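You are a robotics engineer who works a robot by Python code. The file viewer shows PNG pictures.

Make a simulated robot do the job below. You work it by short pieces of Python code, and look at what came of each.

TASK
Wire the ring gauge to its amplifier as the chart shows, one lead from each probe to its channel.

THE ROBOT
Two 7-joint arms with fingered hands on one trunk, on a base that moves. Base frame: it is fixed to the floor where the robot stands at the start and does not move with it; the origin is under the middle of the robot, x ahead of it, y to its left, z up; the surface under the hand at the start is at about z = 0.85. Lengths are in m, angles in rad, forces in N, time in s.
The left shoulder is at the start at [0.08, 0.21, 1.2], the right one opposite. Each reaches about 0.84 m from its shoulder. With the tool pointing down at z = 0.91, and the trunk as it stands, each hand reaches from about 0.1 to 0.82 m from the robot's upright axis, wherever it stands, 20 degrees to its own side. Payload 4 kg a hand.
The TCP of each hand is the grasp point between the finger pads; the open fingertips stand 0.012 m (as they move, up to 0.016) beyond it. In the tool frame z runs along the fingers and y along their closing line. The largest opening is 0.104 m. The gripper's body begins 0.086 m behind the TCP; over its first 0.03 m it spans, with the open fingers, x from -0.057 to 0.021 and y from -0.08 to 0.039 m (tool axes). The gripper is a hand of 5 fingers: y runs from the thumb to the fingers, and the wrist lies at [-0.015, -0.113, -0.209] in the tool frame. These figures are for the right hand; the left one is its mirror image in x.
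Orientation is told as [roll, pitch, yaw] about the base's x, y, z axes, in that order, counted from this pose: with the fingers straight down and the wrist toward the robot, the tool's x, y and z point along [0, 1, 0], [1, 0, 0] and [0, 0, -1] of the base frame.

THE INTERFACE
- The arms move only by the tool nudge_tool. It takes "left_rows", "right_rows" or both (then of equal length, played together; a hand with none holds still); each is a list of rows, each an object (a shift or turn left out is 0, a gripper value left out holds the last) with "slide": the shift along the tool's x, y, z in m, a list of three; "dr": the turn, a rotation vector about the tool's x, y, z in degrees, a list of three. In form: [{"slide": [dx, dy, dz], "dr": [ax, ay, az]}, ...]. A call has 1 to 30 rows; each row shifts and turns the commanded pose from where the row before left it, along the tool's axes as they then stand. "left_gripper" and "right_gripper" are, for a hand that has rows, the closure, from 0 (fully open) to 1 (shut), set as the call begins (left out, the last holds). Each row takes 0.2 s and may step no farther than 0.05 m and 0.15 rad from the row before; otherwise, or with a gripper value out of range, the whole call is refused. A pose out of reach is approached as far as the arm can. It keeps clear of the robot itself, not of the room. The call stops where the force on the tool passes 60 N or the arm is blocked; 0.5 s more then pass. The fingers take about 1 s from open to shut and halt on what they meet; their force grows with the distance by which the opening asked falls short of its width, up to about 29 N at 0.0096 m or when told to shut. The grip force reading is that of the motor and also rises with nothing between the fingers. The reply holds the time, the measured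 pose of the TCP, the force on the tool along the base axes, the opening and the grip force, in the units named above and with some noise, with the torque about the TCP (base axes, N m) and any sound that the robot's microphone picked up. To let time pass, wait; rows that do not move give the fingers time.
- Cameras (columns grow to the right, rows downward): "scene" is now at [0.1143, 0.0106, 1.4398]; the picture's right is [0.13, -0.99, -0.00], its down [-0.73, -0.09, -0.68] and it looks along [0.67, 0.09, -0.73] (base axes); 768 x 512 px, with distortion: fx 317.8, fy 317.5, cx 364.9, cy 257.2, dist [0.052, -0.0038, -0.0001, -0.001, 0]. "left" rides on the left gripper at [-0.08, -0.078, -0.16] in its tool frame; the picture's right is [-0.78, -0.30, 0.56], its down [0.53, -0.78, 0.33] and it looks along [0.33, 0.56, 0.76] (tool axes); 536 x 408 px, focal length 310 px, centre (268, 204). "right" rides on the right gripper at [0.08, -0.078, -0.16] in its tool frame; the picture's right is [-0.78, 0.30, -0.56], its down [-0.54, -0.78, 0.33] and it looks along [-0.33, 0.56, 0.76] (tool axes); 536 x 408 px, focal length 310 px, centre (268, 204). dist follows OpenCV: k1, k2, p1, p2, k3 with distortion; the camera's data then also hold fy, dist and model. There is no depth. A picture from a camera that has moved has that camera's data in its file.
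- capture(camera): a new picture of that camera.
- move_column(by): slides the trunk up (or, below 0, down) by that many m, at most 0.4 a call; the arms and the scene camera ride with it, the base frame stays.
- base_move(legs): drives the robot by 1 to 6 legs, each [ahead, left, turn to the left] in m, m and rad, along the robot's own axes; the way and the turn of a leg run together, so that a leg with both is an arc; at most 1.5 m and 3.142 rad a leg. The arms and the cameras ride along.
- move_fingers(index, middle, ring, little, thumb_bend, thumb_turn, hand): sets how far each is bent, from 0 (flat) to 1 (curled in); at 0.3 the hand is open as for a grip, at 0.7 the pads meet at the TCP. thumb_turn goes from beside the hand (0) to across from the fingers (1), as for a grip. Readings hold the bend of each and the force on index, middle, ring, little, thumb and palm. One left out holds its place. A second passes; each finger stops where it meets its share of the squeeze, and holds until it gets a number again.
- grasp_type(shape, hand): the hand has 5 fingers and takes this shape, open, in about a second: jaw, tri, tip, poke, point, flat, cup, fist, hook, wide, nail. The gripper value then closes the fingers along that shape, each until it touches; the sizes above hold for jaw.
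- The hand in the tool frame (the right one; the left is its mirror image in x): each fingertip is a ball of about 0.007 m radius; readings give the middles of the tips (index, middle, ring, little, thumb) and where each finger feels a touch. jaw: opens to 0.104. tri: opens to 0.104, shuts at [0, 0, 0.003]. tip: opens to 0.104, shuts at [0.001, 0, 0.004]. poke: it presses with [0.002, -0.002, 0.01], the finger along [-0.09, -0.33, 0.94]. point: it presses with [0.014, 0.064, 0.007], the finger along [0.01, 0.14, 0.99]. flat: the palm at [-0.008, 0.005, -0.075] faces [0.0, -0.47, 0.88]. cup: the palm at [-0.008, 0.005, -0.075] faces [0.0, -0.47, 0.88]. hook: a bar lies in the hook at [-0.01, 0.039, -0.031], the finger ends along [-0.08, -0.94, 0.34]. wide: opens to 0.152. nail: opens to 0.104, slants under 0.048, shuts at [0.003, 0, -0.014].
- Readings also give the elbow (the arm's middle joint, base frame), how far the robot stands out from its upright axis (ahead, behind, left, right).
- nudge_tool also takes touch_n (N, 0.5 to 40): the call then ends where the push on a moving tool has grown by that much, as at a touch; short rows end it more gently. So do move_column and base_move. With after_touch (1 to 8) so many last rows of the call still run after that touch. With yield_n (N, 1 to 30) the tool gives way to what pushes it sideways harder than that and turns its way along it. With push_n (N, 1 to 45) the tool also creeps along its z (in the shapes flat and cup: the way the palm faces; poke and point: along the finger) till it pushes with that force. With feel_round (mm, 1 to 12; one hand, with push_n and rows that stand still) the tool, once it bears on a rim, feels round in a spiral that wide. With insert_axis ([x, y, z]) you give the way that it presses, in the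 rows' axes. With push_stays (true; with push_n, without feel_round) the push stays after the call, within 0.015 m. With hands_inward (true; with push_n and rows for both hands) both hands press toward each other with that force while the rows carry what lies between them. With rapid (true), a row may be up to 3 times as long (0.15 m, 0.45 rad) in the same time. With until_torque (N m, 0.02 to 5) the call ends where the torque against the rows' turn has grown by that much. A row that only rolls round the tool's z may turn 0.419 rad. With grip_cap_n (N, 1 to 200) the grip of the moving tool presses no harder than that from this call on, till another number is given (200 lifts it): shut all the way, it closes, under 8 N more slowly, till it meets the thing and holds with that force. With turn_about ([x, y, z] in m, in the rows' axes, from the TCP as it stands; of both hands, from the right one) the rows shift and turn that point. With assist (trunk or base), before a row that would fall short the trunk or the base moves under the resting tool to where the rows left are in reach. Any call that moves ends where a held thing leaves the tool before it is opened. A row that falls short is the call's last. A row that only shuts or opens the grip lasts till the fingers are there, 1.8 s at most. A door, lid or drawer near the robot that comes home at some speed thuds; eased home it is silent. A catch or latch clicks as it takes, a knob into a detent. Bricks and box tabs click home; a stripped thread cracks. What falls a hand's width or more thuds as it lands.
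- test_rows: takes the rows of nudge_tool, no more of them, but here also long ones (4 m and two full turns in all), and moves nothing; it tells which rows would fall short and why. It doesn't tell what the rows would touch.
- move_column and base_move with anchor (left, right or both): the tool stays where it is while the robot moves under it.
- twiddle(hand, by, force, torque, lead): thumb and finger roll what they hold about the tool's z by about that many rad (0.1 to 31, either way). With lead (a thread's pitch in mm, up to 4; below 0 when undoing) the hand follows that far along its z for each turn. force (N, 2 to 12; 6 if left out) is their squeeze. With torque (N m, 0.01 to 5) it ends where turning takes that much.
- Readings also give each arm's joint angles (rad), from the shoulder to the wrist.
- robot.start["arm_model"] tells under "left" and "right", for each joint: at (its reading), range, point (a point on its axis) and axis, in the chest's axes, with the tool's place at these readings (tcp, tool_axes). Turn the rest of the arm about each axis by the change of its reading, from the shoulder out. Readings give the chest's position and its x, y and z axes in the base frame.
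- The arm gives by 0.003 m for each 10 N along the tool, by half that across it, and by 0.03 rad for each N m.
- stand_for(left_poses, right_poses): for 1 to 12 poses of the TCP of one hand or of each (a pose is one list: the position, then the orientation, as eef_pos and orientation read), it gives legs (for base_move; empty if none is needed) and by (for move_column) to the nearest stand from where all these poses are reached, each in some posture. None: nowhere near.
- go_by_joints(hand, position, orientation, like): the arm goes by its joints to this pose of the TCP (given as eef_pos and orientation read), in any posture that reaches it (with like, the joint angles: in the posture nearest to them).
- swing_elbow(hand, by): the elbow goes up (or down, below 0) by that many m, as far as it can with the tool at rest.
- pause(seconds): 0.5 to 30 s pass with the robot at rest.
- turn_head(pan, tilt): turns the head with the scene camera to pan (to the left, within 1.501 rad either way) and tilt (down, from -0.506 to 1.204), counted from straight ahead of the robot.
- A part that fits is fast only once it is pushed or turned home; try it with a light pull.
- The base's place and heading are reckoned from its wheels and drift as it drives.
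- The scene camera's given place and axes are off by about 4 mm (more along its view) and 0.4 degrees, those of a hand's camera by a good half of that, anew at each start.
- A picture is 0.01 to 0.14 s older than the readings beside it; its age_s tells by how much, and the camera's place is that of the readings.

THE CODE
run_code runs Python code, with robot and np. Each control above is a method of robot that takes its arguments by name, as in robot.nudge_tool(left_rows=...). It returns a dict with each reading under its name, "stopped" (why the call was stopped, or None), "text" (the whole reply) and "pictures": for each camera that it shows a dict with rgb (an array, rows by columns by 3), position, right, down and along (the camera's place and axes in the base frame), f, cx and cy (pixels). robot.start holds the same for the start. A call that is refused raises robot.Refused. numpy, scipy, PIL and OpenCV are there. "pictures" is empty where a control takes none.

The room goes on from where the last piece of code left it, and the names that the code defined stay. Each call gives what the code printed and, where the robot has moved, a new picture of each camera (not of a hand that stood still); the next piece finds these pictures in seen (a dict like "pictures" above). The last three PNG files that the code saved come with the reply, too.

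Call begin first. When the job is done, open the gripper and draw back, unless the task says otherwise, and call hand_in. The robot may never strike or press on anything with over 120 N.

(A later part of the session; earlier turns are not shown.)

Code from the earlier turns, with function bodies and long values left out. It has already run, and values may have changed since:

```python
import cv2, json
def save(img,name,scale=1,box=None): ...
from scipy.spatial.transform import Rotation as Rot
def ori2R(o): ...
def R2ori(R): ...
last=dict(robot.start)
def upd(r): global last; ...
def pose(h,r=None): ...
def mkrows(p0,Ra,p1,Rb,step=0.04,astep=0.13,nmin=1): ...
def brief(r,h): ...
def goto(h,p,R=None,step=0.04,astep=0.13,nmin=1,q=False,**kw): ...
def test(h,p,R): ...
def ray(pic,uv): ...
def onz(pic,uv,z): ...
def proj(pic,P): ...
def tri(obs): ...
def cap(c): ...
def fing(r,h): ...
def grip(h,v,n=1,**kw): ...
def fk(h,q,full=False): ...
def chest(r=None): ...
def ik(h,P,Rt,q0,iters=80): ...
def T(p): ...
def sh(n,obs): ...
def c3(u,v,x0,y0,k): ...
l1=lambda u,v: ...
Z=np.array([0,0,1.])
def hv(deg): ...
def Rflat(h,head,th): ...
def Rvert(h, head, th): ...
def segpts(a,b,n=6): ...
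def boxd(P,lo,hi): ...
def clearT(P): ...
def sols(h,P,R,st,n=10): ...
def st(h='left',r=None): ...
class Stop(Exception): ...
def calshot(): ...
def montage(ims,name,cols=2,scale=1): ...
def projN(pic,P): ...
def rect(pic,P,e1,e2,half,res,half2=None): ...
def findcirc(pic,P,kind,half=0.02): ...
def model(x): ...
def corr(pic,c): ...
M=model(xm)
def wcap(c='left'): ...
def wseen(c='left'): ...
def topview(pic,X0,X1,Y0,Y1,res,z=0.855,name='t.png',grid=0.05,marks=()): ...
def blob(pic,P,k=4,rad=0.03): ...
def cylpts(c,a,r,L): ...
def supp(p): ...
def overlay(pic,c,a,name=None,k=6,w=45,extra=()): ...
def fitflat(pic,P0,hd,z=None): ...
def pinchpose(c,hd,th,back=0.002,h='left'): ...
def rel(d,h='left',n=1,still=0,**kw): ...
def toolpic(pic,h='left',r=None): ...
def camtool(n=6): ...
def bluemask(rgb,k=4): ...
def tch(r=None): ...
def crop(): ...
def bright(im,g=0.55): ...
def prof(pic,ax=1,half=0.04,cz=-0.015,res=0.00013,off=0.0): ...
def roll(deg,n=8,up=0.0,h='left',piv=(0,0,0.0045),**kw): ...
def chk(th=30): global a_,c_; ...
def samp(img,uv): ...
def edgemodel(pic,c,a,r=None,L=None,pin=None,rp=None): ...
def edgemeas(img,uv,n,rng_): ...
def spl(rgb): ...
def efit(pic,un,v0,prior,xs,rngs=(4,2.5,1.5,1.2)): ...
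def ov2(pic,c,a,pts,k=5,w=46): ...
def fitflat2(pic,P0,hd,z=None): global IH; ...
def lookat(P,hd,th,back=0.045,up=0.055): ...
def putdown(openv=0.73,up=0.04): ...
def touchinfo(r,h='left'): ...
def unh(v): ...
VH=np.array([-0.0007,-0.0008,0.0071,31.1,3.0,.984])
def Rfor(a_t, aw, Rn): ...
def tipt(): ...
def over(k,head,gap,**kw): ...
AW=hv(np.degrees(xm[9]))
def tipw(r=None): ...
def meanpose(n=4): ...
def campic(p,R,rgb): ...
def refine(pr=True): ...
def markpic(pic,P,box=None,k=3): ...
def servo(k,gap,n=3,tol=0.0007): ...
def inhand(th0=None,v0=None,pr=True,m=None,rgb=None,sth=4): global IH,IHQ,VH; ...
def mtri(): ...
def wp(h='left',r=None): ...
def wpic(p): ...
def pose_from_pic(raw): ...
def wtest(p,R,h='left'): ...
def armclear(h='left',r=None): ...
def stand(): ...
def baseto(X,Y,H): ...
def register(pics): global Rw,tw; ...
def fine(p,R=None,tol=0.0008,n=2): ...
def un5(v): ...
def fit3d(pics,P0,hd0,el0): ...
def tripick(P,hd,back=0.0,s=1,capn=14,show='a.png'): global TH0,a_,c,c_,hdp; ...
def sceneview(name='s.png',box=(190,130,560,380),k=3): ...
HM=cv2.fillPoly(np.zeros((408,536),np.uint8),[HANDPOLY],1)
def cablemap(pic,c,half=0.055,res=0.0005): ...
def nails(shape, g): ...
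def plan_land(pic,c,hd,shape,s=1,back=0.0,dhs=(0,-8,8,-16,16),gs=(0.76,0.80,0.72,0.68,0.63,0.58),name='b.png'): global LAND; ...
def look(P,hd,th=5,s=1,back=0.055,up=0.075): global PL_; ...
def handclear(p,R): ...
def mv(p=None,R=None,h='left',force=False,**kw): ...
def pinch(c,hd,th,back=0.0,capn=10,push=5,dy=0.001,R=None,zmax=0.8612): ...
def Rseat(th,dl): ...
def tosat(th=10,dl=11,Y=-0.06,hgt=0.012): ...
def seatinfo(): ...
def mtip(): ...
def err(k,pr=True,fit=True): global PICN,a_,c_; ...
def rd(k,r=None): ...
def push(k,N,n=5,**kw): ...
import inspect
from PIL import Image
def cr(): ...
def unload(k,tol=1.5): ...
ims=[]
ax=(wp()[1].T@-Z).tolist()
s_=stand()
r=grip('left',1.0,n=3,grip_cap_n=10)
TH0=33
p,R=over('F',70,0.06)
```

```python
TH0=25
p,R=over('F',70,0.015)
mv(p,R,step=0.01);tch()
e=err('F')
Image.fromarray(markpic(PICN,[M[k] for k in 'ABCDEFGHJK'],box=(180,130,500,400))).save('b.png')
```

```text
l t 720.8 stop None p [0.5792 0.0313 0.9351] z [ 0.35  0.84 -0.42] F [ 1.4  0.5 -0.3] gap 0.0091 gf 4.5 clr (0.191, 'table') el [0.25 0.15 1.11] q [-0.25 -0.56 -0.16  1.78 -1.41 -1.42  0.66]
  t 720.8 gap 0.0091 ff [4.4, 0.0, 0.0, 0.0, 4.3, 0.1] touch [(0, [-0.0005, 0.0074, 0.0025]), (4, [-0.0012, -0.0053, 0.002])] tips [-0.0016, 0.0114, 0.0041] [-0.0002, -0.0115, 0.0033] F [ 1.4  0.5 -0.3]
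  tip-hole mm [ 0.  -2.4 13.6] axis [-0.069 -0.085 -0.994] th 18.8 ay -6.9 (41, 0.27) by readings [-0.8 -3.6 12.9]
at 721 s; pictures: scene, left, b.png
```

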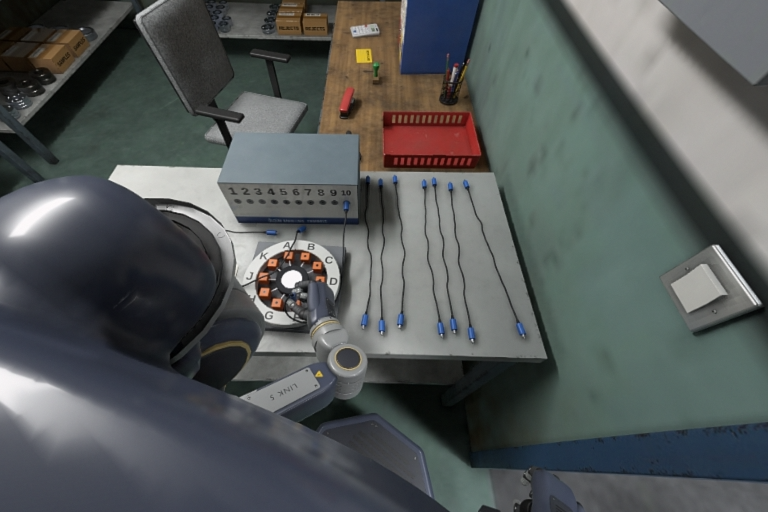

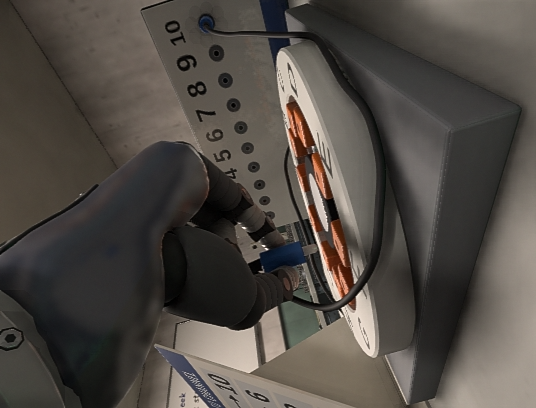

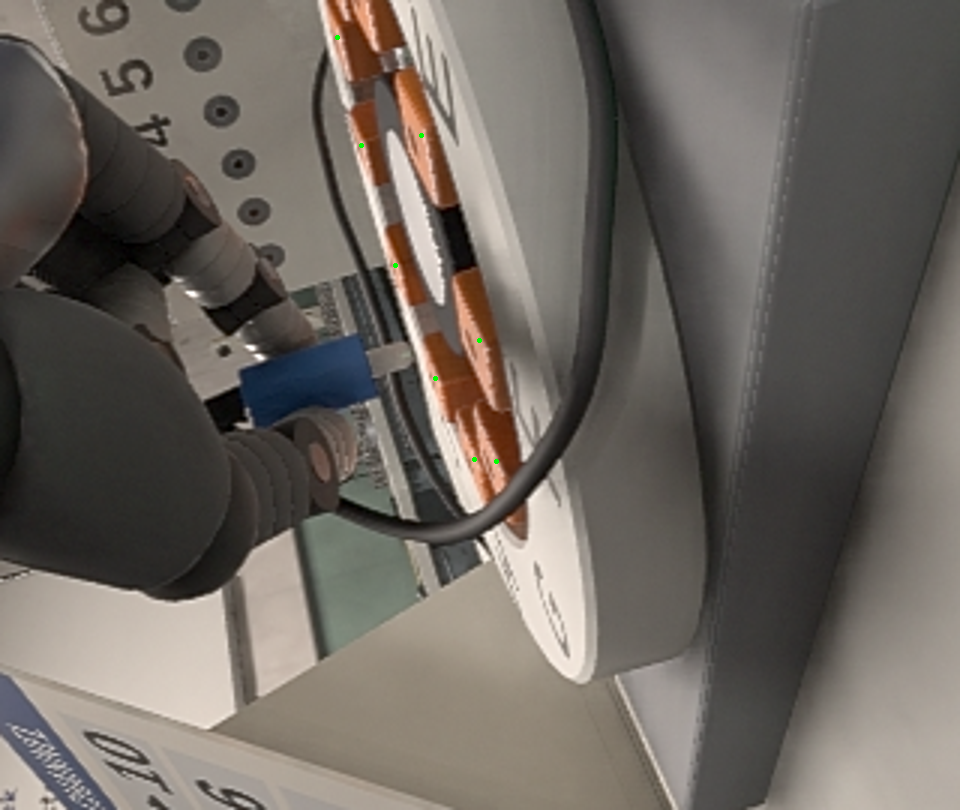

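```python
r=grip('left',0.95,n=2,grip_cap_n=10);tch()
r=grip('left',1.0,n=2,grip_cap_n=10);tch()
print(r['text'][-400:])
TH0=30
e=err('F');save(IH,'b.png')
```

```text
t 721.4 gap 0.0091 ff [4.4, 0.0, 0.0, 0.0, 4.4, 0.1] touch [(0, [-0.0009, 0.0071, 0.0027]), (4, [-0.0014, -0.0058, 0.0028])] tips [-0.0016, 0.0114, 0.0041] [-0.0002, -0.0115, 0.0033] F [-0.3 -0.1  0. ]
  t 722.0 gap 0.0091 ff [4.4, 0.1, 0.0, 0.1, 4.4, 0.1] touch [(0, [-0.0011, 0.0068, 0.0027]), (4, [-0.0003, -0.0067, 0.0019])] tips [-0.0016, 0.0114, 0.0041] [-0.0002, -0.0115, 0.0033] F [-0.3  0.1 -0.4]
76]
right_elbow: [-0.0225, -0.1992, 1.1725]
left joints allow a turn about the tool's z of: [1.92, -1.047]
trunk travel left (down, up): [-0.727, 0.113]
robot x, y, heading: [0.1946, -0.0753, -0.373]
stands out: [0.307, 0.27, 0.368, 0.279]
chest position: [0.1972, -0.0747, 1.3511]
chest axes: [[0.9304, -0.3666, -0.0001], [0.3666, 0.9304, -0.0001], [0.0001, 0.0001, 1.0]]
head pan, tilt: [0.62, 1.0]
  tip-hole mm [ 3.5  2.1 13.8] axis [ 0.113  0.087 -0.99 ] th 31.8 ay -0.4 (36, 0.2) by readings [ 3.1  0.9 13.2]
at 722 s; pictures: scene, b.png
```

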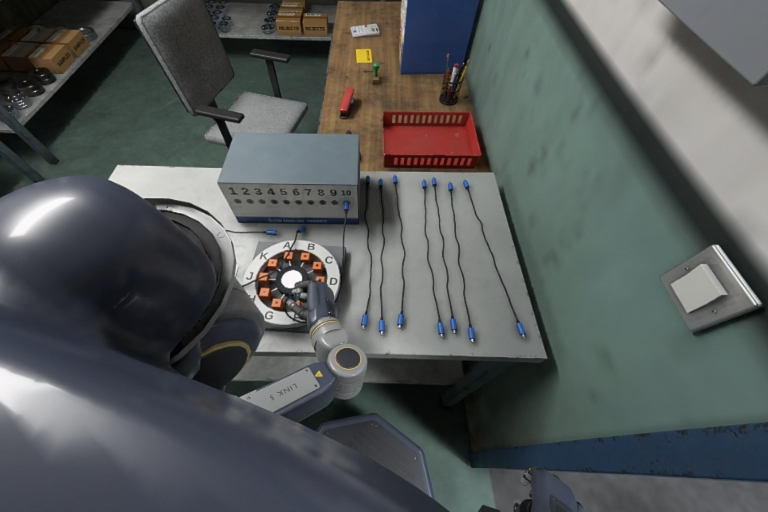

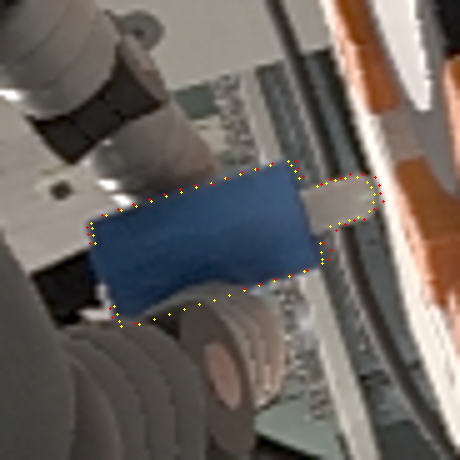

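```python
src=inspect.getsource(inhand).replace("v[4]/6,","(v[4]-AY0)/SAY,").replace("sth=4","sth=6")
AY0=-0.8;SAY=1.0
import linecache
def define(src,name):
    fn='<def_%s>'%name;linecache.cache[fn]=(len(src),None,src.splitlines(True),fn);exec(compile(src,fn,'exec'),globals())
define(src,'inhand')
TH0=31
e=err('F')
p,R=over('F',70,0.006);mv(p,R,q=True)
e=servo('F',0.005)
r=rel([0,0,-.010],n=10,touch_n=1.2);rd('F')
e=err('F')
Image.fromarray(markpic(PICN,[M[k] for k in 'ABCDEFGHJK'],box=(230,200,380,320),k=6)).save('b.png')
```

```text
tip-hole mm [ 3.4  2.  13.8] axis [ 0.107  0.082 -0.991] th 31.4 ay -0.7 (37, 0.21) by readings [ 3.   0.8 13.2]
  tip-hole mm [-1. -2.  8.] axis [-0.097 -0.083 -0.992] th 24.8 ay -4.3 (41, 0.21) by readings [-1.6 -1.7  7.1]
  tip-hole mm [-2.2 -0.3  4.5] axis [-0.117 -0.11  -0.987] th 22.8 ay -5.0 (42, 0.26) by readings [-1.2 -0.1  3.8]
  tip-hole mm [ 0.4 -0.1  4.7] axis [-0.134 -0.125 -0.983] th 21.6 ay -5.6 (43, 0.23) by readings [-0.5  1.2  4. ]
  rd [ 1.3 -0.2 -1.6] F [-0.2  0.1  0. ] ff 4.3 4.7 tips [-0.0016, 0.0114, 0.0041] [-0.0002, -0.0115, 0.0033] stopped in row 8 (left hand): the force on the tool changed  []
  tip-hole mm [ 3.5  3.9 -0.3] axis [-0.02   0.078 -0.997] th 34.9 ay -3.3 (41, 0.19) by readings [ 4.   4.8 -1.3]
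at 726 s; pictures: scene, left, b.png
```

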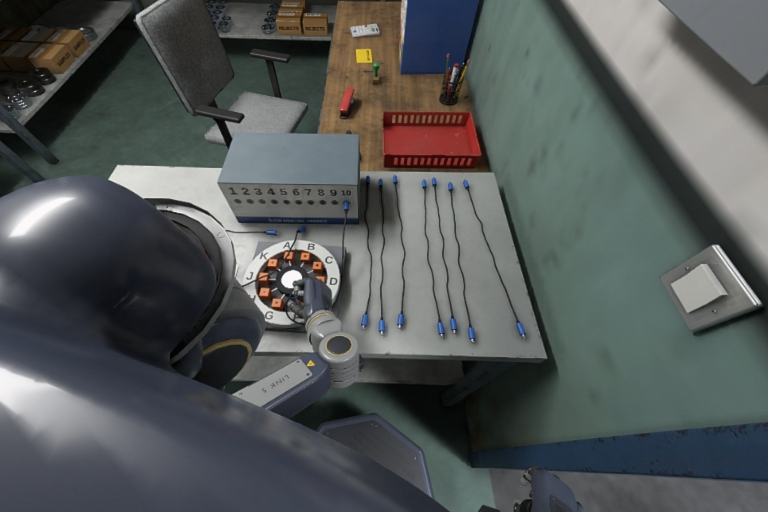

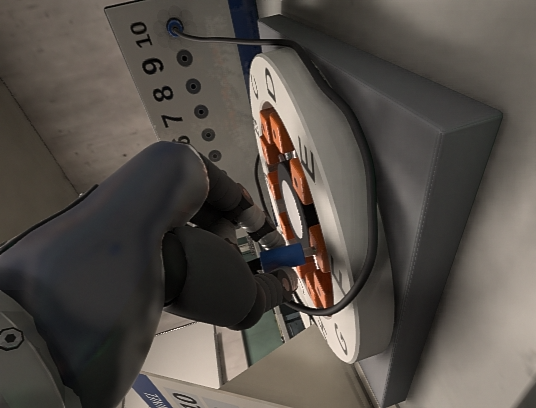

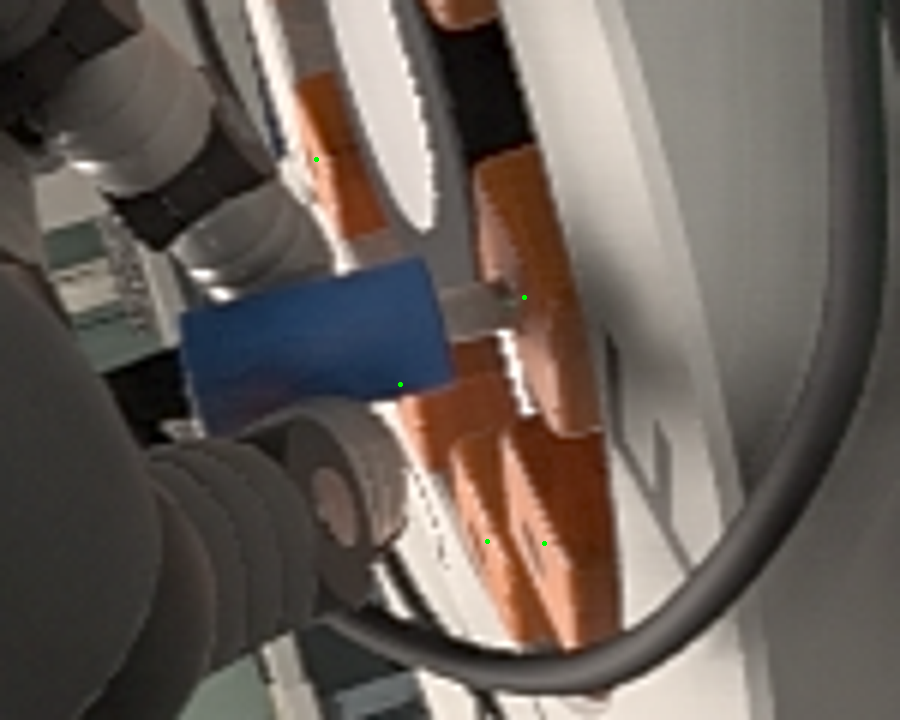

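```python
rel([0,0,.005],n=2,still=1)
SAY=0.15
for i in range(2): e=err('F')
save(IH,'b.png');tch()
```

```text
  tip-hole mm [ 0.1 -1.2  3.8] axis [-0.146 -0.114 -0.983] th 22.0 ay -6.6 (45, 0.2) by readings [-1.9 -0.6  3.3]
  tip-hole mm [ 0.  -1.2  3.8] axis [-0.147 -0.113 -0.983] th 22.0 ay -6.7 (45, 0.2) by readings [-1.9 -0.6  3.3]
  t 727.2 gap 0.0091 ff [4.5, 0.1, 0.1, 0.0, 4.4, 0.0] touch [(0, [-0.0008, 0.0067, 0.0033]), (4, [-0.0017, -0.0054, 0.0036])] tips [-0.0016, 0.0114, 0.0041] [-0.0002, -0.0115, 0.0033] F [ 0.5 -0.7  0.9]
at 727 s; pictures: scene, left, b.png
```

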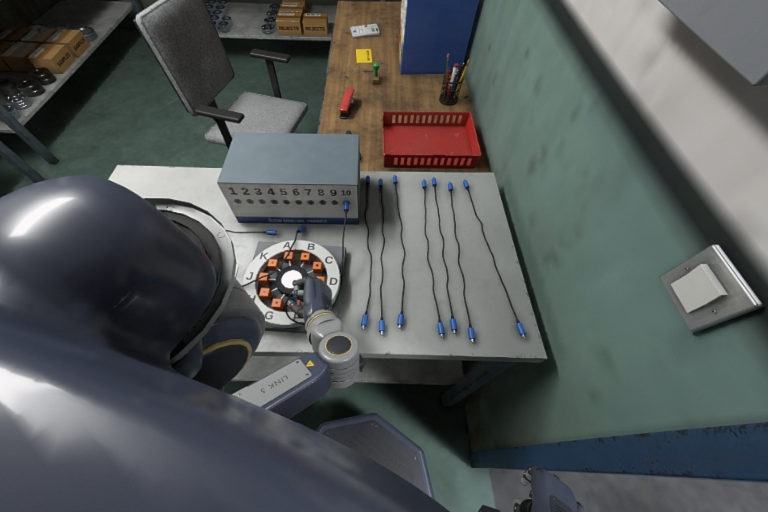

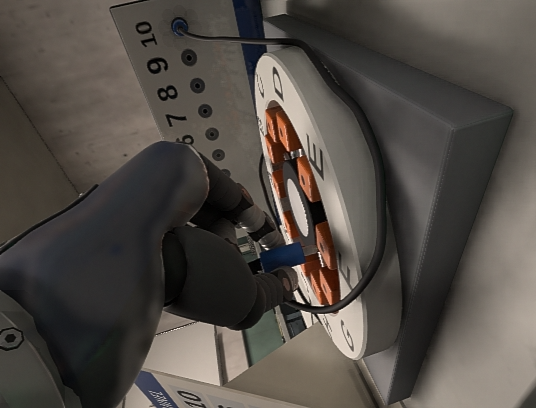

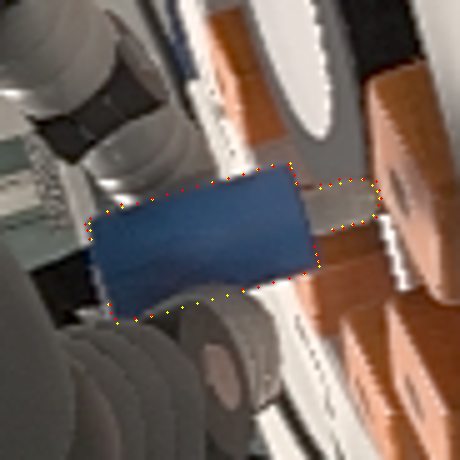

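```python
define('''
def efit(pic,un,v0,prior,xs,rngs=(4,2.5,1.5,1.2)):
    img=spl(pic['rgb']);v=np.array(v0,float)
    for rg in rngs:
        uv,n=edgemodel(pic,*un(v));off,wt=edgemeas(img,uv,n,rg);tgt=uv+off[:,None]*n;fs=max(1,rg/1.5)
        ed=lambda v:((edgemodel(pic,*un(v))[0]-tgt)*n).sum(1)*wt/0.35
        def f(v):
            e=ed(v);return np.r_[np.sign(e)*fs*np.sqrt(np.log1p((e/fs)**2)),prior(v)]
        v=least_squares(f,v,x_scale=xs).x
    e=np.abs(ed(v)[wt>0])*0.35
    return v,tgt[wt>0],(int((e<0.6).sum()),round(float(np.median(e)),2))
''','efit')
src=inspect.getsource(inhand).replace("(v[5]-1)/0.03]","(v[5]-1.01)/0.015]").replace("v0[4]+=(th0-v0[3])*0.45;v0[3]=th0","v0[4]=AY0;v0[3]=th0")
define(src,'inhand');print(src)
SAY=0.7;TH0=35
for i in range(2): e=err('F')
save(IH,'b.png')
```

```text
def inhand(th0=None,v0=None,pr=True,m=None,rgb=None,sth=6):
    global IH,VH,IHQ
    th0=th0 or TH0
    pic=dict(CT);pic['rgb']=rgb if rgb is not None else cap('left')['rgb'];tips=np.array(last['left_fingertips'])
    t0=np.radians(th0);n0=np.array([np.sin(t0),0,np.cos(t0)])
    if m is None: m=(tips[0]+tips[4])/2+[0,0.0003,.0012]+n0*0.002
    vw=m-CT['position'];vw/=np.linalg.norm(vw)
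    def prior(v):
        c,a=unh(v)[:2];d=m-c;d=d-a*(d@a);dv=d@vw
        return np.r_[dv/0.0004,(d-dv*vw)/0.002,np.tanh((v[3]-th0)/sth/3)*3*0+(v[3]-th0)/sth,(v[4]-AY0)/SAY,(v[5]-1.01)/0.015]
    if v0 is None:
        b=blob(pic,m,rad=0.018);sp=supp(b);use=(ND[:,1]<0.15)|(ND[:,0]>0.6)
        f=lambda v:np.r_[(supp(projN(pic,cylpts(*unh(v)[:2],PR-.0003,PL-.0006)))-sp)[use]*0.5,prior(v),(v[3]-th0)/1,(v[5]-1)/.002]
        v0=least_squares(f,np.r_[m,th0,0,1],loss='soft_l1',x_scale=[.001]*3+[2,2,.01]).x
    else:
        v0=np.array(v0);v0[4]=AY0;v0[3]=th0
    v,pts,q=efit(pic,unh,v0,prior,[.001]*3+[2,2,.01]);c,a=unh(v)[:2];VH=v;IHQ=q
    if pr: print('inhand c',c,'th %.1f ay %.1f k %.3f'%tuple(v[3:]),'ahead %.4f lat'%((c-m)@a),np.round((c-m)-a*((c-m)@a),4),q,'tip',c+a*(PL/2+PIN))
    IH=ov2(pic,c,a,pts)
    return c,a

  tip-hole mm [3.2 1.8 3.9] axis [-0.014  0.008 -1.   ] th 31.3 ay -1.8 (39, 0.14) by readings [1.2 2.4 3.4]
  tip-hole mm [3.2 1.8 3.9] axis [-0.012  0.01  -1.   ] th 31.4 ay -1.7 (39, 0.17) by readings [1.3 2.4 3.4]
at 727 s; pictures: b.png
```

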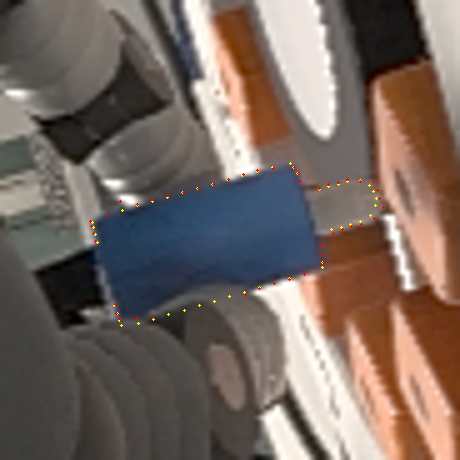

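```python
rel([-0.0026,-0.0021,0],n=2,still=2);e=err('F')
r=rel([0,0,-.010],n=10,touch_n=1.5);rd('F')
e=err('F')
Image.fromarray(markpic(PICN,[M[k] for k in 'ABCDEFGHJK'],box=(230,200,380,320),k=6)).save('b.png')
```

```text
tip-hole mm [ 0.8 -0.   5.1] axis [-0.016  0.01  -1.   ] th 31.3 ay -1.8 (39, 0.17) by readings [-1.8 -0.   4.6]
  rd [-0.2  0.1 -0.4] F [ 0.7 -0.2  1.3] ff 5.3 5.3 tips [-0.0016, 0.0114, 0.0041] [-0.0002, -0.0115, 0.0033] stopped in row 7 (left hand): the force on the tool changed  []
  tip-hole mm [1.8 0.4 1.2] axis [-0.002  0.012 -1.   ] th 31.7 ay -1.1 (38, 0.25) by readings [0.  0.3 0.1]
at 730 s; pictures: scene, left, b.png
```

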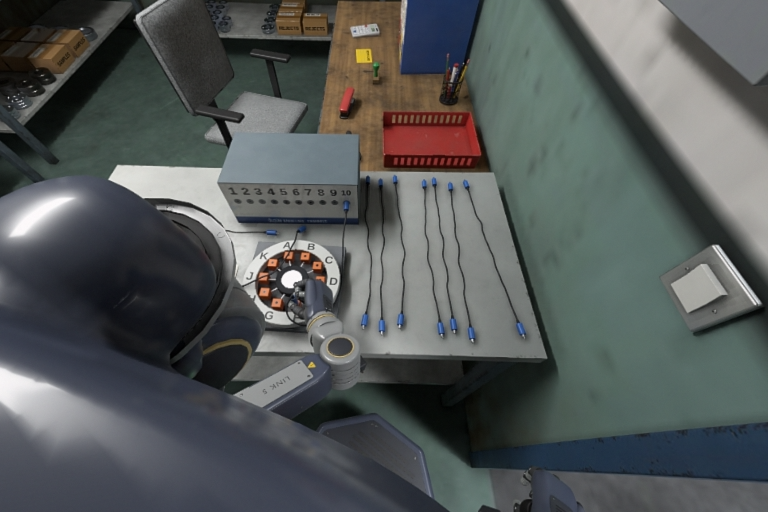

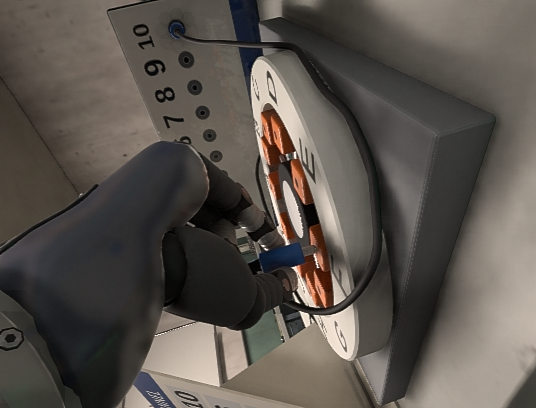

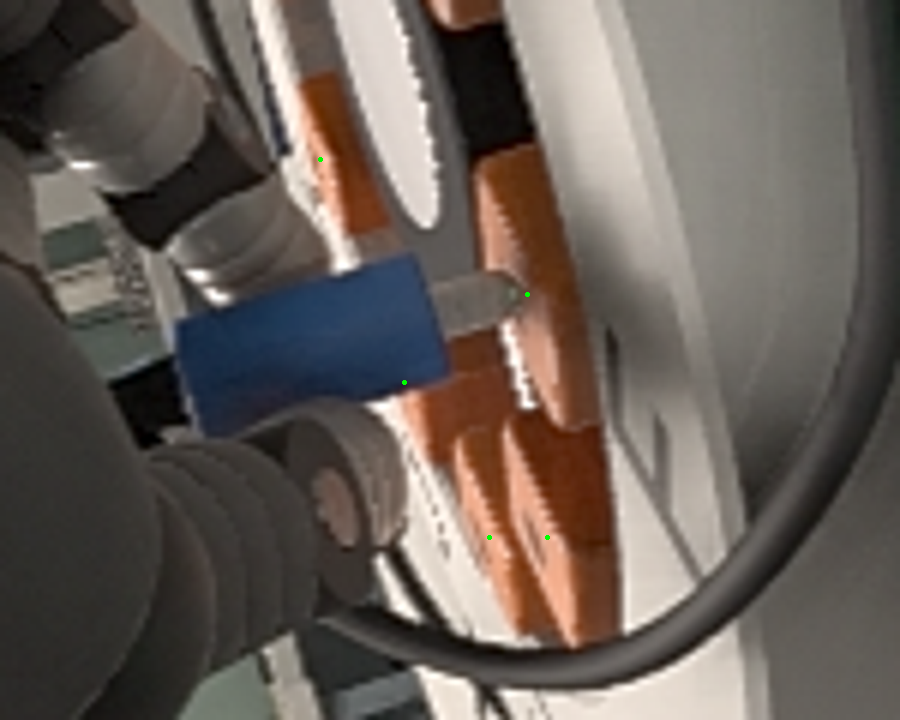

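```python
def zoom(): return markpic(PICN,[M[k] for k in M],box=(245,220,345,300),k=5)
r=push('F',3,n=6);e=err('F');ims=[zoom()]
if e[2]>-0.002:
    r=push('F',4,n=5,feel_round=3);print(r['stopped']);e=err('F');ims.append(zoom())
Image.fromarray(np.hstack(ims)).save('b.png')
```

```text
rd [-0.3  0.1 -0.8] F [0.6 0.  2. ] ff 9.7 9.2 tips [-0.0012, 0.0111, 0.0038] [0.0009, -0.0115, 0.0022]  []
  tip-hole mm [ 0.1 -0.3  0.6] axis [-0.008  0.007 -1.   ] th 31.2 ay -1.5 (39, 0.22) by readings [-0.5 -0.4 -0.2]
  rd [ 2.1  2.5 -4.4] F [0.4 0.2 1.9] ff 10.1 10.2 tips [-0.0014, 0.0112, 0.0061] [0.0039, -0.0125, 0.0043]  []
None
  tip-hole mm [3.6 4.5 0.2] axis [ 0.018  0.079 -0.997] th 35.6 ay -1.3 (34, 0.22) by readings [ 3.2  6.5 -2.2]
at 748 s; pictures: scene, left, b.png
```

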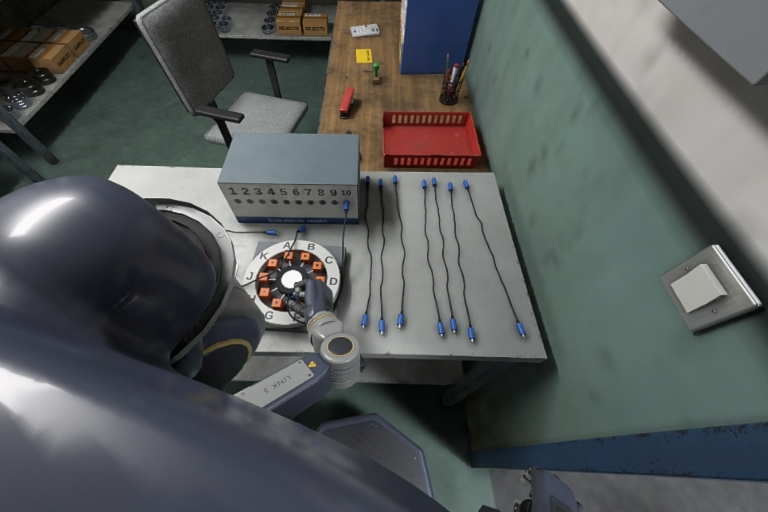

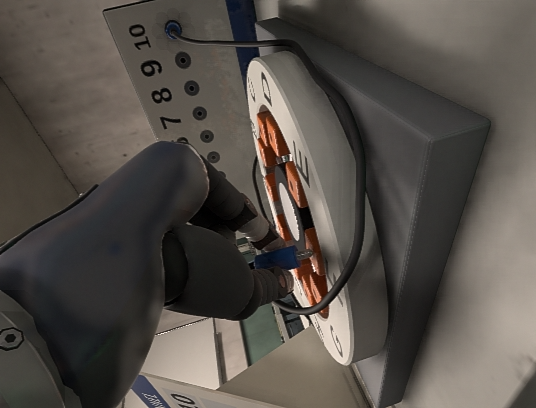

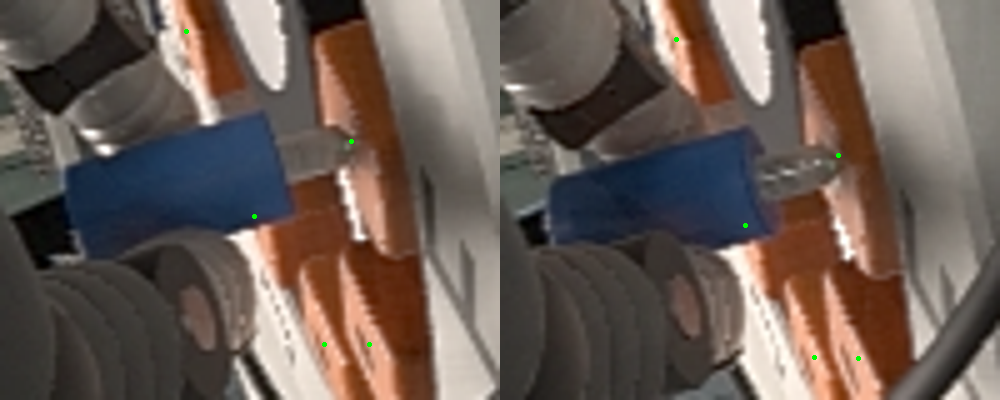

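```python
rel([0,0,.006],n=3,still=2);tch()
TH0=15;SAY=2
e=err('F');i0=IH;print(VH)
Image.fromarray(np.hstack([cv2.resize(i0,(400,400)),zoom()])).save('b.png')
```

```text
t 749.2 gap 0.0001 ff [8.9, 0.0, 0.0, 0.1, 9.0, 0.0] touch [(0, [-0.0002, 0.0057, 0.0035]), (4, [0.0023, -0.007, 0.004])] tips [-0.0016, 0.0099, 0.0058] [0.0031, -0.0124, 0.0043] F [-0.1  0.3 -0.4]
  tip-hole mm [ 0.4 -0.4  4.1] axis [-0.155 -0.12  -0.981] th 21.5 ay -6.8 (35, 0.25) by readings [0.2 0.1 3.1]
[ 0.001  -0.0005  0.0051 21.5497 -6.7773  1.0201]
at 749 s; pictures: scene, left, b.png
```

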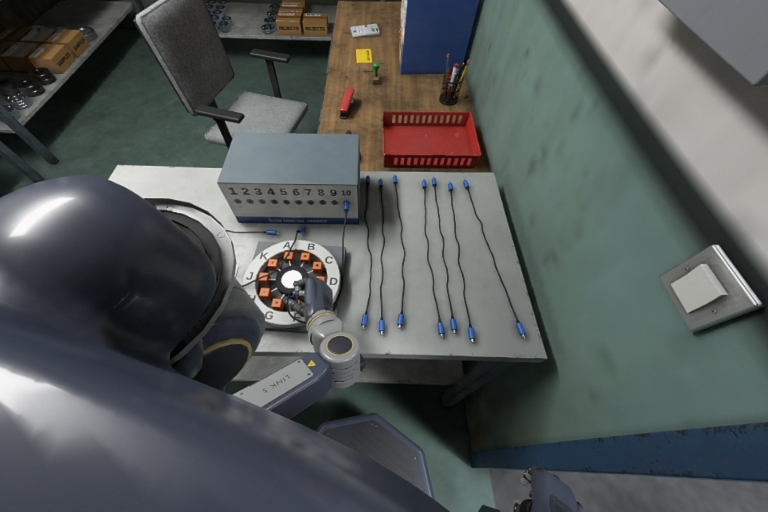

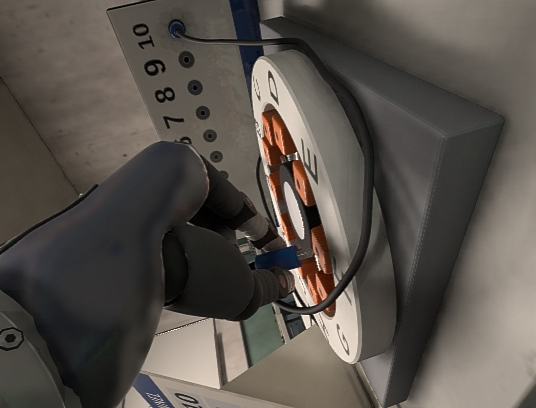

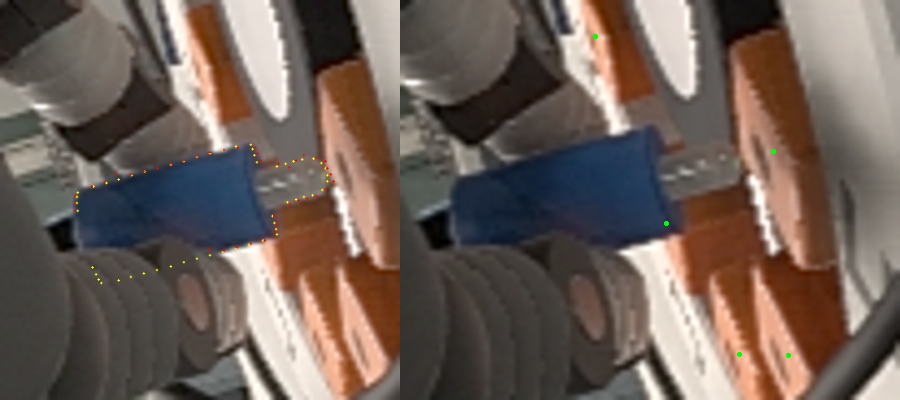

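```python
def ayp(th=None):
    t=np.array(last['left_fingertips']);d=t[0]-t[4];th=np.radians(th or TH0)
    return np.degrees(-(-np.cos(th)*d[0]+np.sin(th)*d[2])/d[1])+3.0
def repivot(head,thn,N=2.0,n=10):
    # pin rests on a top; bring the pinch over the pin and the hand to lean thn
    p,R=wp();T=p+R@tipt();m=mtip();Lp=np.linalg.norm(tipt()-m)
    Rn=Rvert('left',head,thn);rv=Rot.from_matrix(R.T@Rn).as_rotvec();P0=p+R@m;P1=np.array([T[0],T[1],P0[2]])
    for part in range(2):
        rows=[];pc,Rc=wp();dz=(pc+Rc@m)[2]-P0[2]
        for i in range(1,n//2+1):
            t=(part*n//2+i)/n;Rt=R@Rot.from_rotvec(rv*t).as_matrix();pt=P0+(P1-P0)*t+Z*dz-Rt@m
            rows+=mkrows(pc,Rc,pt,Rt,0.05,0.15);pc,Rc=pt,Rt
        Rm=R@Rot.from_rotvec(rv*(part*.5+.25)).as_matrix()
        r=upd(robot.nudge_tool(left_rows=rows,push_n=N,insert_axis=(Rm.T@-Z).tolist()));tch()
print(ayp(21))
r=rel([0,0,-.008],n=8,touch_n=1.5);rd('F')
repivot(70,46)
TH0=44;AY0=ayp();SAY=1.5;print(AY0)
e=err('F');i0=IH
Image.fromarray(np.hstack([cv2.resize(i0,(400,400)),zoom()])).save('b.png')
```

```text
-9.654864682593077
  rd [ 0.2 -0.2 -1.5] F [0.3 1.  1.4] ff 9.6 9.6 tips [-0.0016, 0.0099, 0.0058] [0.0034, -0.0132, 0.0052] stopped in row 7 (left hand): the force on the tool changed  []
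  t 752.6 gap 0.0001 ff [11.3, 0.0, 0.0, 0.1, 11.0, 0.0] touch [(0, [0.0005, 0.0036, 0.0026]), (4, [0.0018, -0.0098, 0.0024])] tips [-0.0014, 0.0082, 0.0051] [0.0028, -0.0147, 0.0043] F [-0.8 -0.1  0.8]
  t 754.0 gap 0.0001 ff [11.0, 0.2, 0.1, 0.0, 10.9, 0.0] touch [(0, [-0.001, 0.0035, 0.0029]), (4, [0.002, -0.0109, 0.0039])] tips [-0.0014, 0.0082, 0.0051] [0.0028, -0.0147, 0.0043] F [0.3 0.7 0.2]
-5.949535352156257
  tip-hole mm [-6.6 -7.4 -2.8] axis [-0.214 -0.309 -0.927] th 24.8 ay -5.5 (36, 0.22) by readings [-6.7 -5.7 -2.9]
at 754 s; pictures: scene, left, b.png
```

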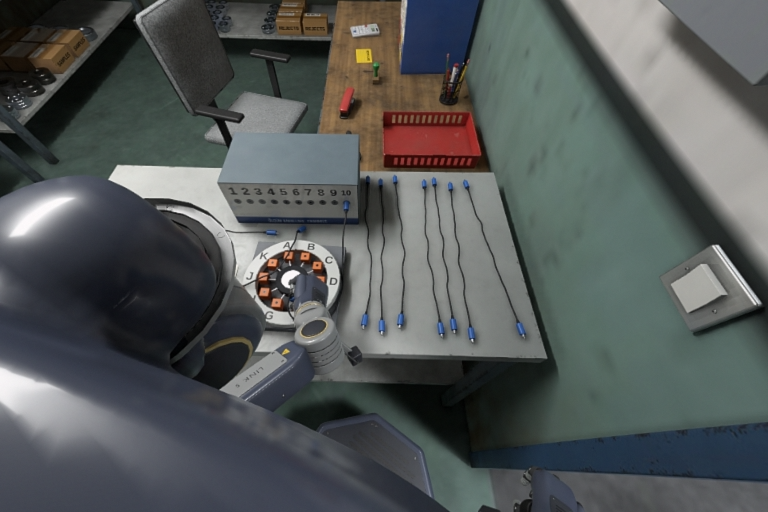

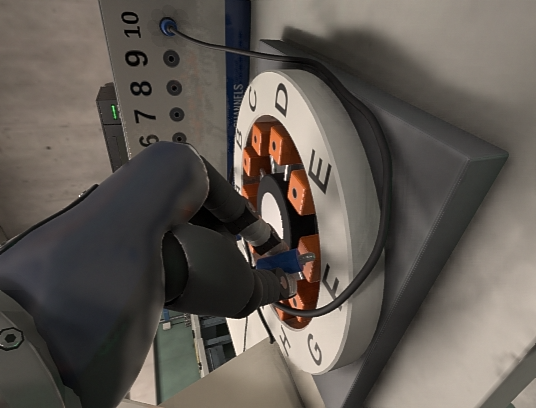

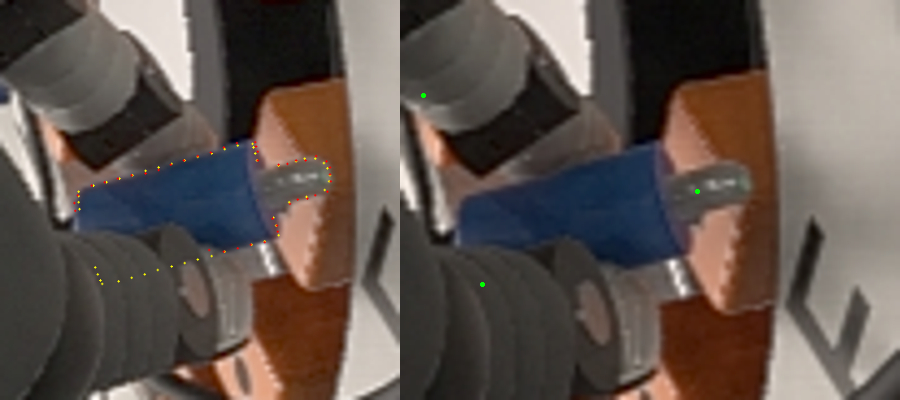

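```python
rel([0,0,.010],n=3,still=1)
TH0=23;AY0=ayp();SAY=1.5
define(inspect.getsource(refine).replace("if f and f[1]>0.8: ob.append((k,f[0]))","if f and f[1]>(0.7 if isinstance(k,str) else 0.8) and not hidden(f[0]): ob.append((k,f[0]))").replace("/0.4 for k,uv in ob]","/(0.4 if isinstance(k,str)==(MODE=='p') else 1.5) for k,uv in ob]"),'refine')
def hidden(uv): return HM[int(np.clip(uv[1],0,407)),int(np.clip(uv[0],0,535))]>0
MODE='p'
p_,R_,pic=refine()
for k in 'ABCDEFGHJK':
    f=findcirc(pic,M[k],'p',0.012)
    if f: print(k,round(float(f[1]),2),np.round((f[2]-M[k])*1000,1),np.round(f[0]-projN(pic,M[k]),1))
e=err('F');i0=IH
Image.fromarray(markpic(PICN,[M[k] for k in M],box=(220,100,380,350),k=4)).save('b.png')
```

```text
refine ['C', 'E', 6, 7, 8, 9] [ 0.0003 -0.0004 -0.0012  0.0001 -0.0007  0.002 ] res 0.29
A 0.24 [-6.  -4.8  0. ] [ 1.9 -1. ]
B 0.44 [-6.  -2.5  0. ] [2.  0.2]
C 0.78 [4.  1.3 0. ] [-1.6 -0.3]
D 0.54 [-0.2 -0.5  0. ] [ 0.2 -0.5]
E 0.74 [-0.2  0.2  0. ] [0.1 0.5]
F 0.53 [1.  1.5 0. ] [-1.   0.7]
G 0.59 [-2.2 -2.8  0. ] [ 1.9 -0.2]
H 0.4 [ 4.5 -3.3  0. ] [-1.7 -6.5]
J 0.34 [ 6.2 -4.3  0. ] [-1.9 -7.5]
K 0.4 [ 0.2 -0.3  0. ] [-0.1 -0.3]
  tip-hole mm [-6.6 -7.6  6.8] axis [-0.227 -0.308 -0.924] th 24.6 ay -6.3 (31, 0.29) by readings [-6.7 -5.7  7.6]
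at 755 s; pictures: scene, left, b.png
```

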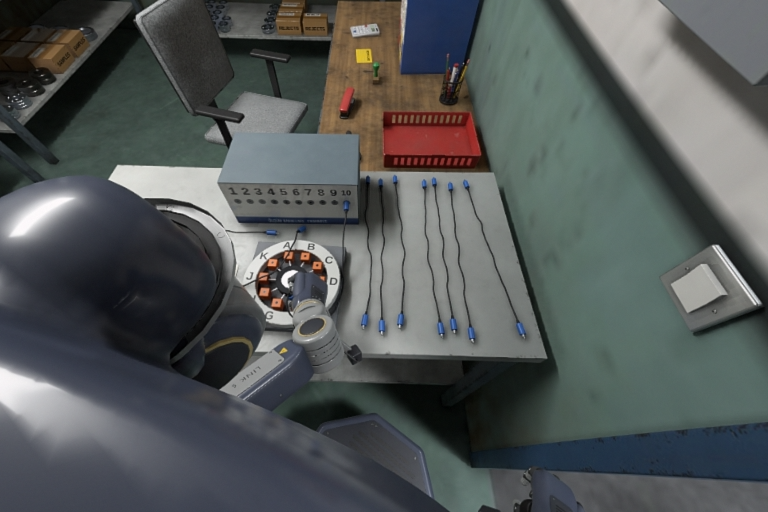

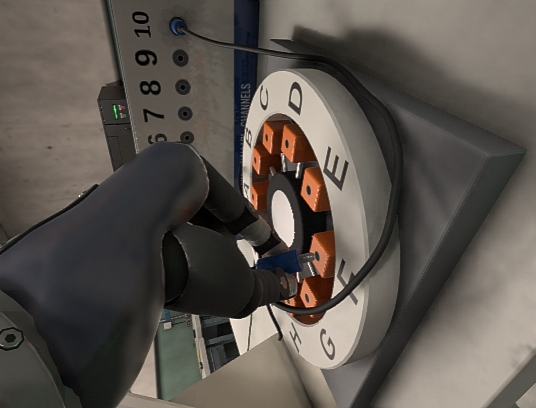

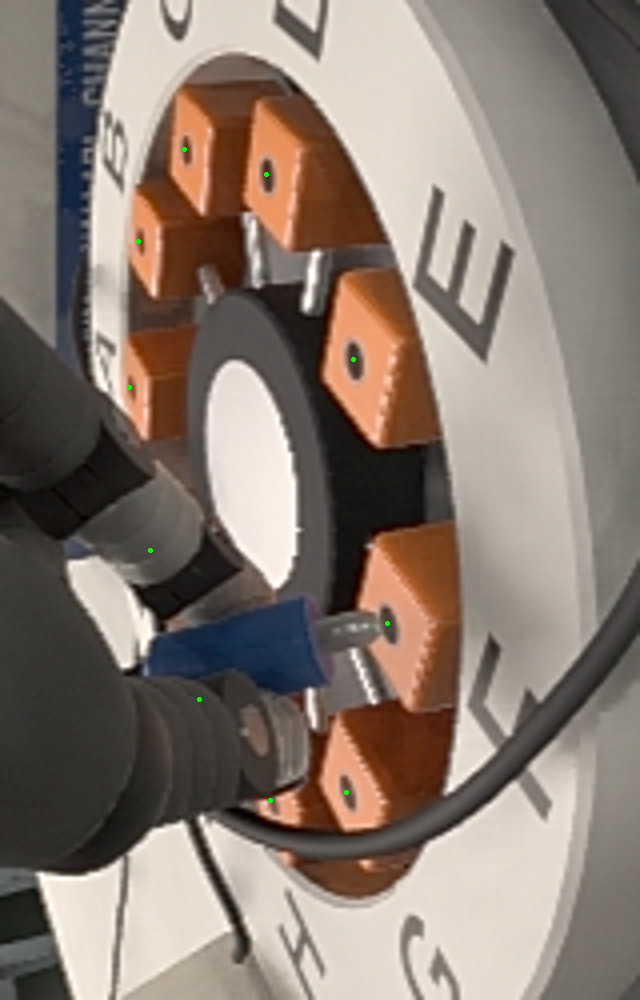

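```python
rel([-e[0],-e[1],0],n=2,still=1)
e=servo('F',0.004,n=2)
r=rel([0,0,-.008],n=8,touch_n=1.5);rd('F')
e=err('F');ims=[zoom()]
r=push('F',3,n=4);e=err('F');ims.append(zoom())
Image.fromarray(np.hstack(ims)).save('b.png')
```

```text
tip-hole mm [ 0.3 -2.   7.7] axis [-0.259 -0.362 -0.895] th 20.6 ay -7.0 (33, 0.2) by readings [-0.8 -0.7  7.7]
  tip-hole mm [-0.7 -1.7  4.2] axis [-0.303 -0.411 -0.86 ] th 16.6 ay -8.5 (40, 0.16) by readings [-2.1 -0.8  4.7]
  tip-hole mm [-0.   0.8  3.9] axis [-0.295 -0.399 -0.868] th 17.5 ay -8.4 (39, 0.18) by readings [-2.7  1.8  5.6]
  rd [-0.4  2.  -1.8] F [0.5 1.  0.5] ff 11.1 11.4 tips [-0.0014, 0.0082, 0.0051] [0.0028, -0.0147, 0.0043]  []
  tip-hole mm [ 1.5  2.3 -3.4] axis [-0.257 -0.321 -0.912] th 23.1 ay -7.8 (36, 0.17) by readings [ 0.5  3.8 -2.6]
  rd [ 1.1  3.2 -3.5] F [0.8 0.7 2.2] ff 15.6 14.9 tips [-0.0009, 0.0072, 0.0052] [0.0035, -0.0141, 0.0045]  []
  tip-hole mm [ 1.3  2.7 -3.7] axis [-0.273 -0.307 -0.912] th 23.5 ay -8.9 (34, 0.15) by readings [ 1.2  3.8 -2.9]
at 761 s; pictures: scene, left, b.png
```

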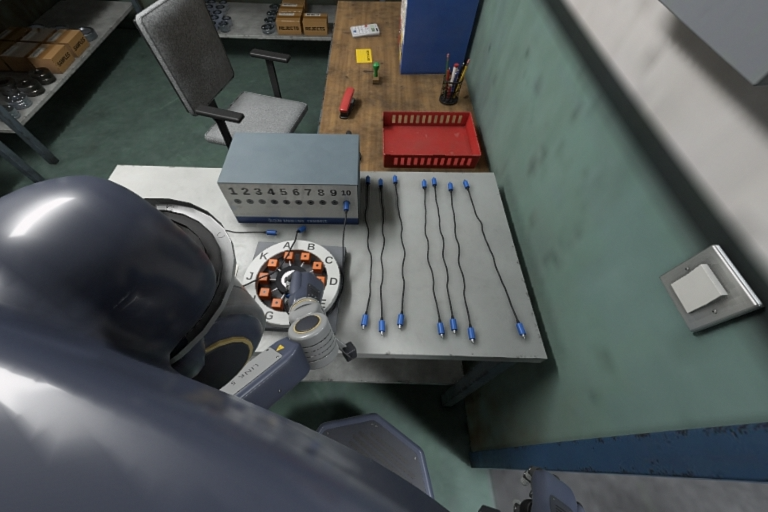

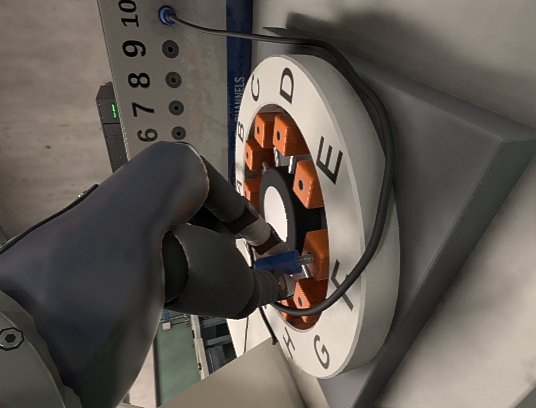

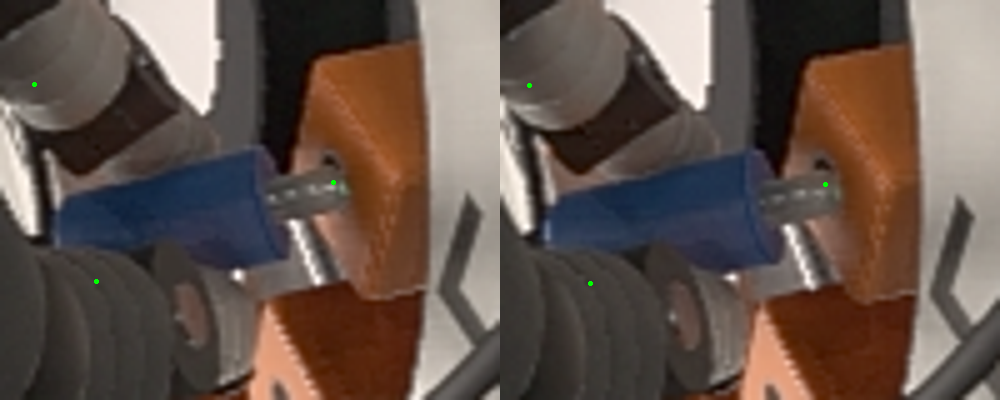

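```python
def erect(k,a_t,head,N=3.0,n=8,parts=2):
    aw=-Z if isinstance(k,str) else AW
    p,R=wp();tt=mtip()+a_t*0.0215;T=p+R@tt
    a0=R@a_t;rv=np.cross(a0,aw);rv=rv/np.linalg.norm(rv)*np.arccos(a0@aw)
    for part in range(parts):
        rows=[];pc,Rc=wp();dz=((pc+Rc@tt)-T)@aw
        for i in range(1,n//parts+1):
            t=(part*n//parts+i)/n;Rt=Rot.from_rotvec(rv*t).as_matrix()@R;pt=T+aw*dz-Rt@tt
            rows+=mkrows(pc,Rc,pt,Rt,0.05,0.15);pc,Rc=pt,Rt
        Rm=Rot.from_rotvec(rv*(part+.5)/parts).as_matrix()@R
        r=upd(robot.nudge_tool(left_rows=rows+[{}],push_n=N,insert_axis=(Rm.T@aw).tolist()));rd(k)
a_t=unh([0,0,0,21,-8])[1]
erect('F',a_t,70,n=12,parts=3)
TH0=21;e=err('F');ims=[zoom()]
r=push('F',5,n=5);e=err('F');ims.append(zoom())
Image.fromarray(np.hstack(ims)).save('b.png')
```

```text
  rd [-0.   3.6 -3.1] F [1.  0.1 2. ] ff 15.5 15.3 tips [-0.0014, 0.0082, 0.0053] [0.005, -0.0133, 0.0055]  []
  rd [ 1.   3.8 -3.8] F [ 0.  -0.3  1.2] ff 14.7 15.3 tips [-0.0013, 0.0088, 0.0045] [0.0063, -0.0129, 0.0039]  []
  rd [ 2.   4.4 -2.2] F [ 0.   0.2 -0.1] ff 15.1 14.7 tips [-0.0036, 0.0082, 0.0046] [0.0085, -0.0102, 0.002]  []
  tip-hole mm [ 7.3 11.4  4.5] axis [ 0.145  0.502 -0.852] th 53.0 ay -9.5 (27, 0.36) by readings [ 6.6 11.6  4.2]
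  rd [ 8.1 10.9  3.3] F [ 0.8 -0.   2.9] ff 15.5 15.8 tips [-0.0043, 0.0051, 0.0052] [0.0089, -0.0126, 0.0044]  []
  tip-hole mm [6.2 3.1 3. ] axis [ 0.05   0.148 -0.988] th 30.2 ay -8.1 (9, 0.33) by readings [6.7 3.3 1.8]
at 767 s; pictures: scene, left, b.png
```

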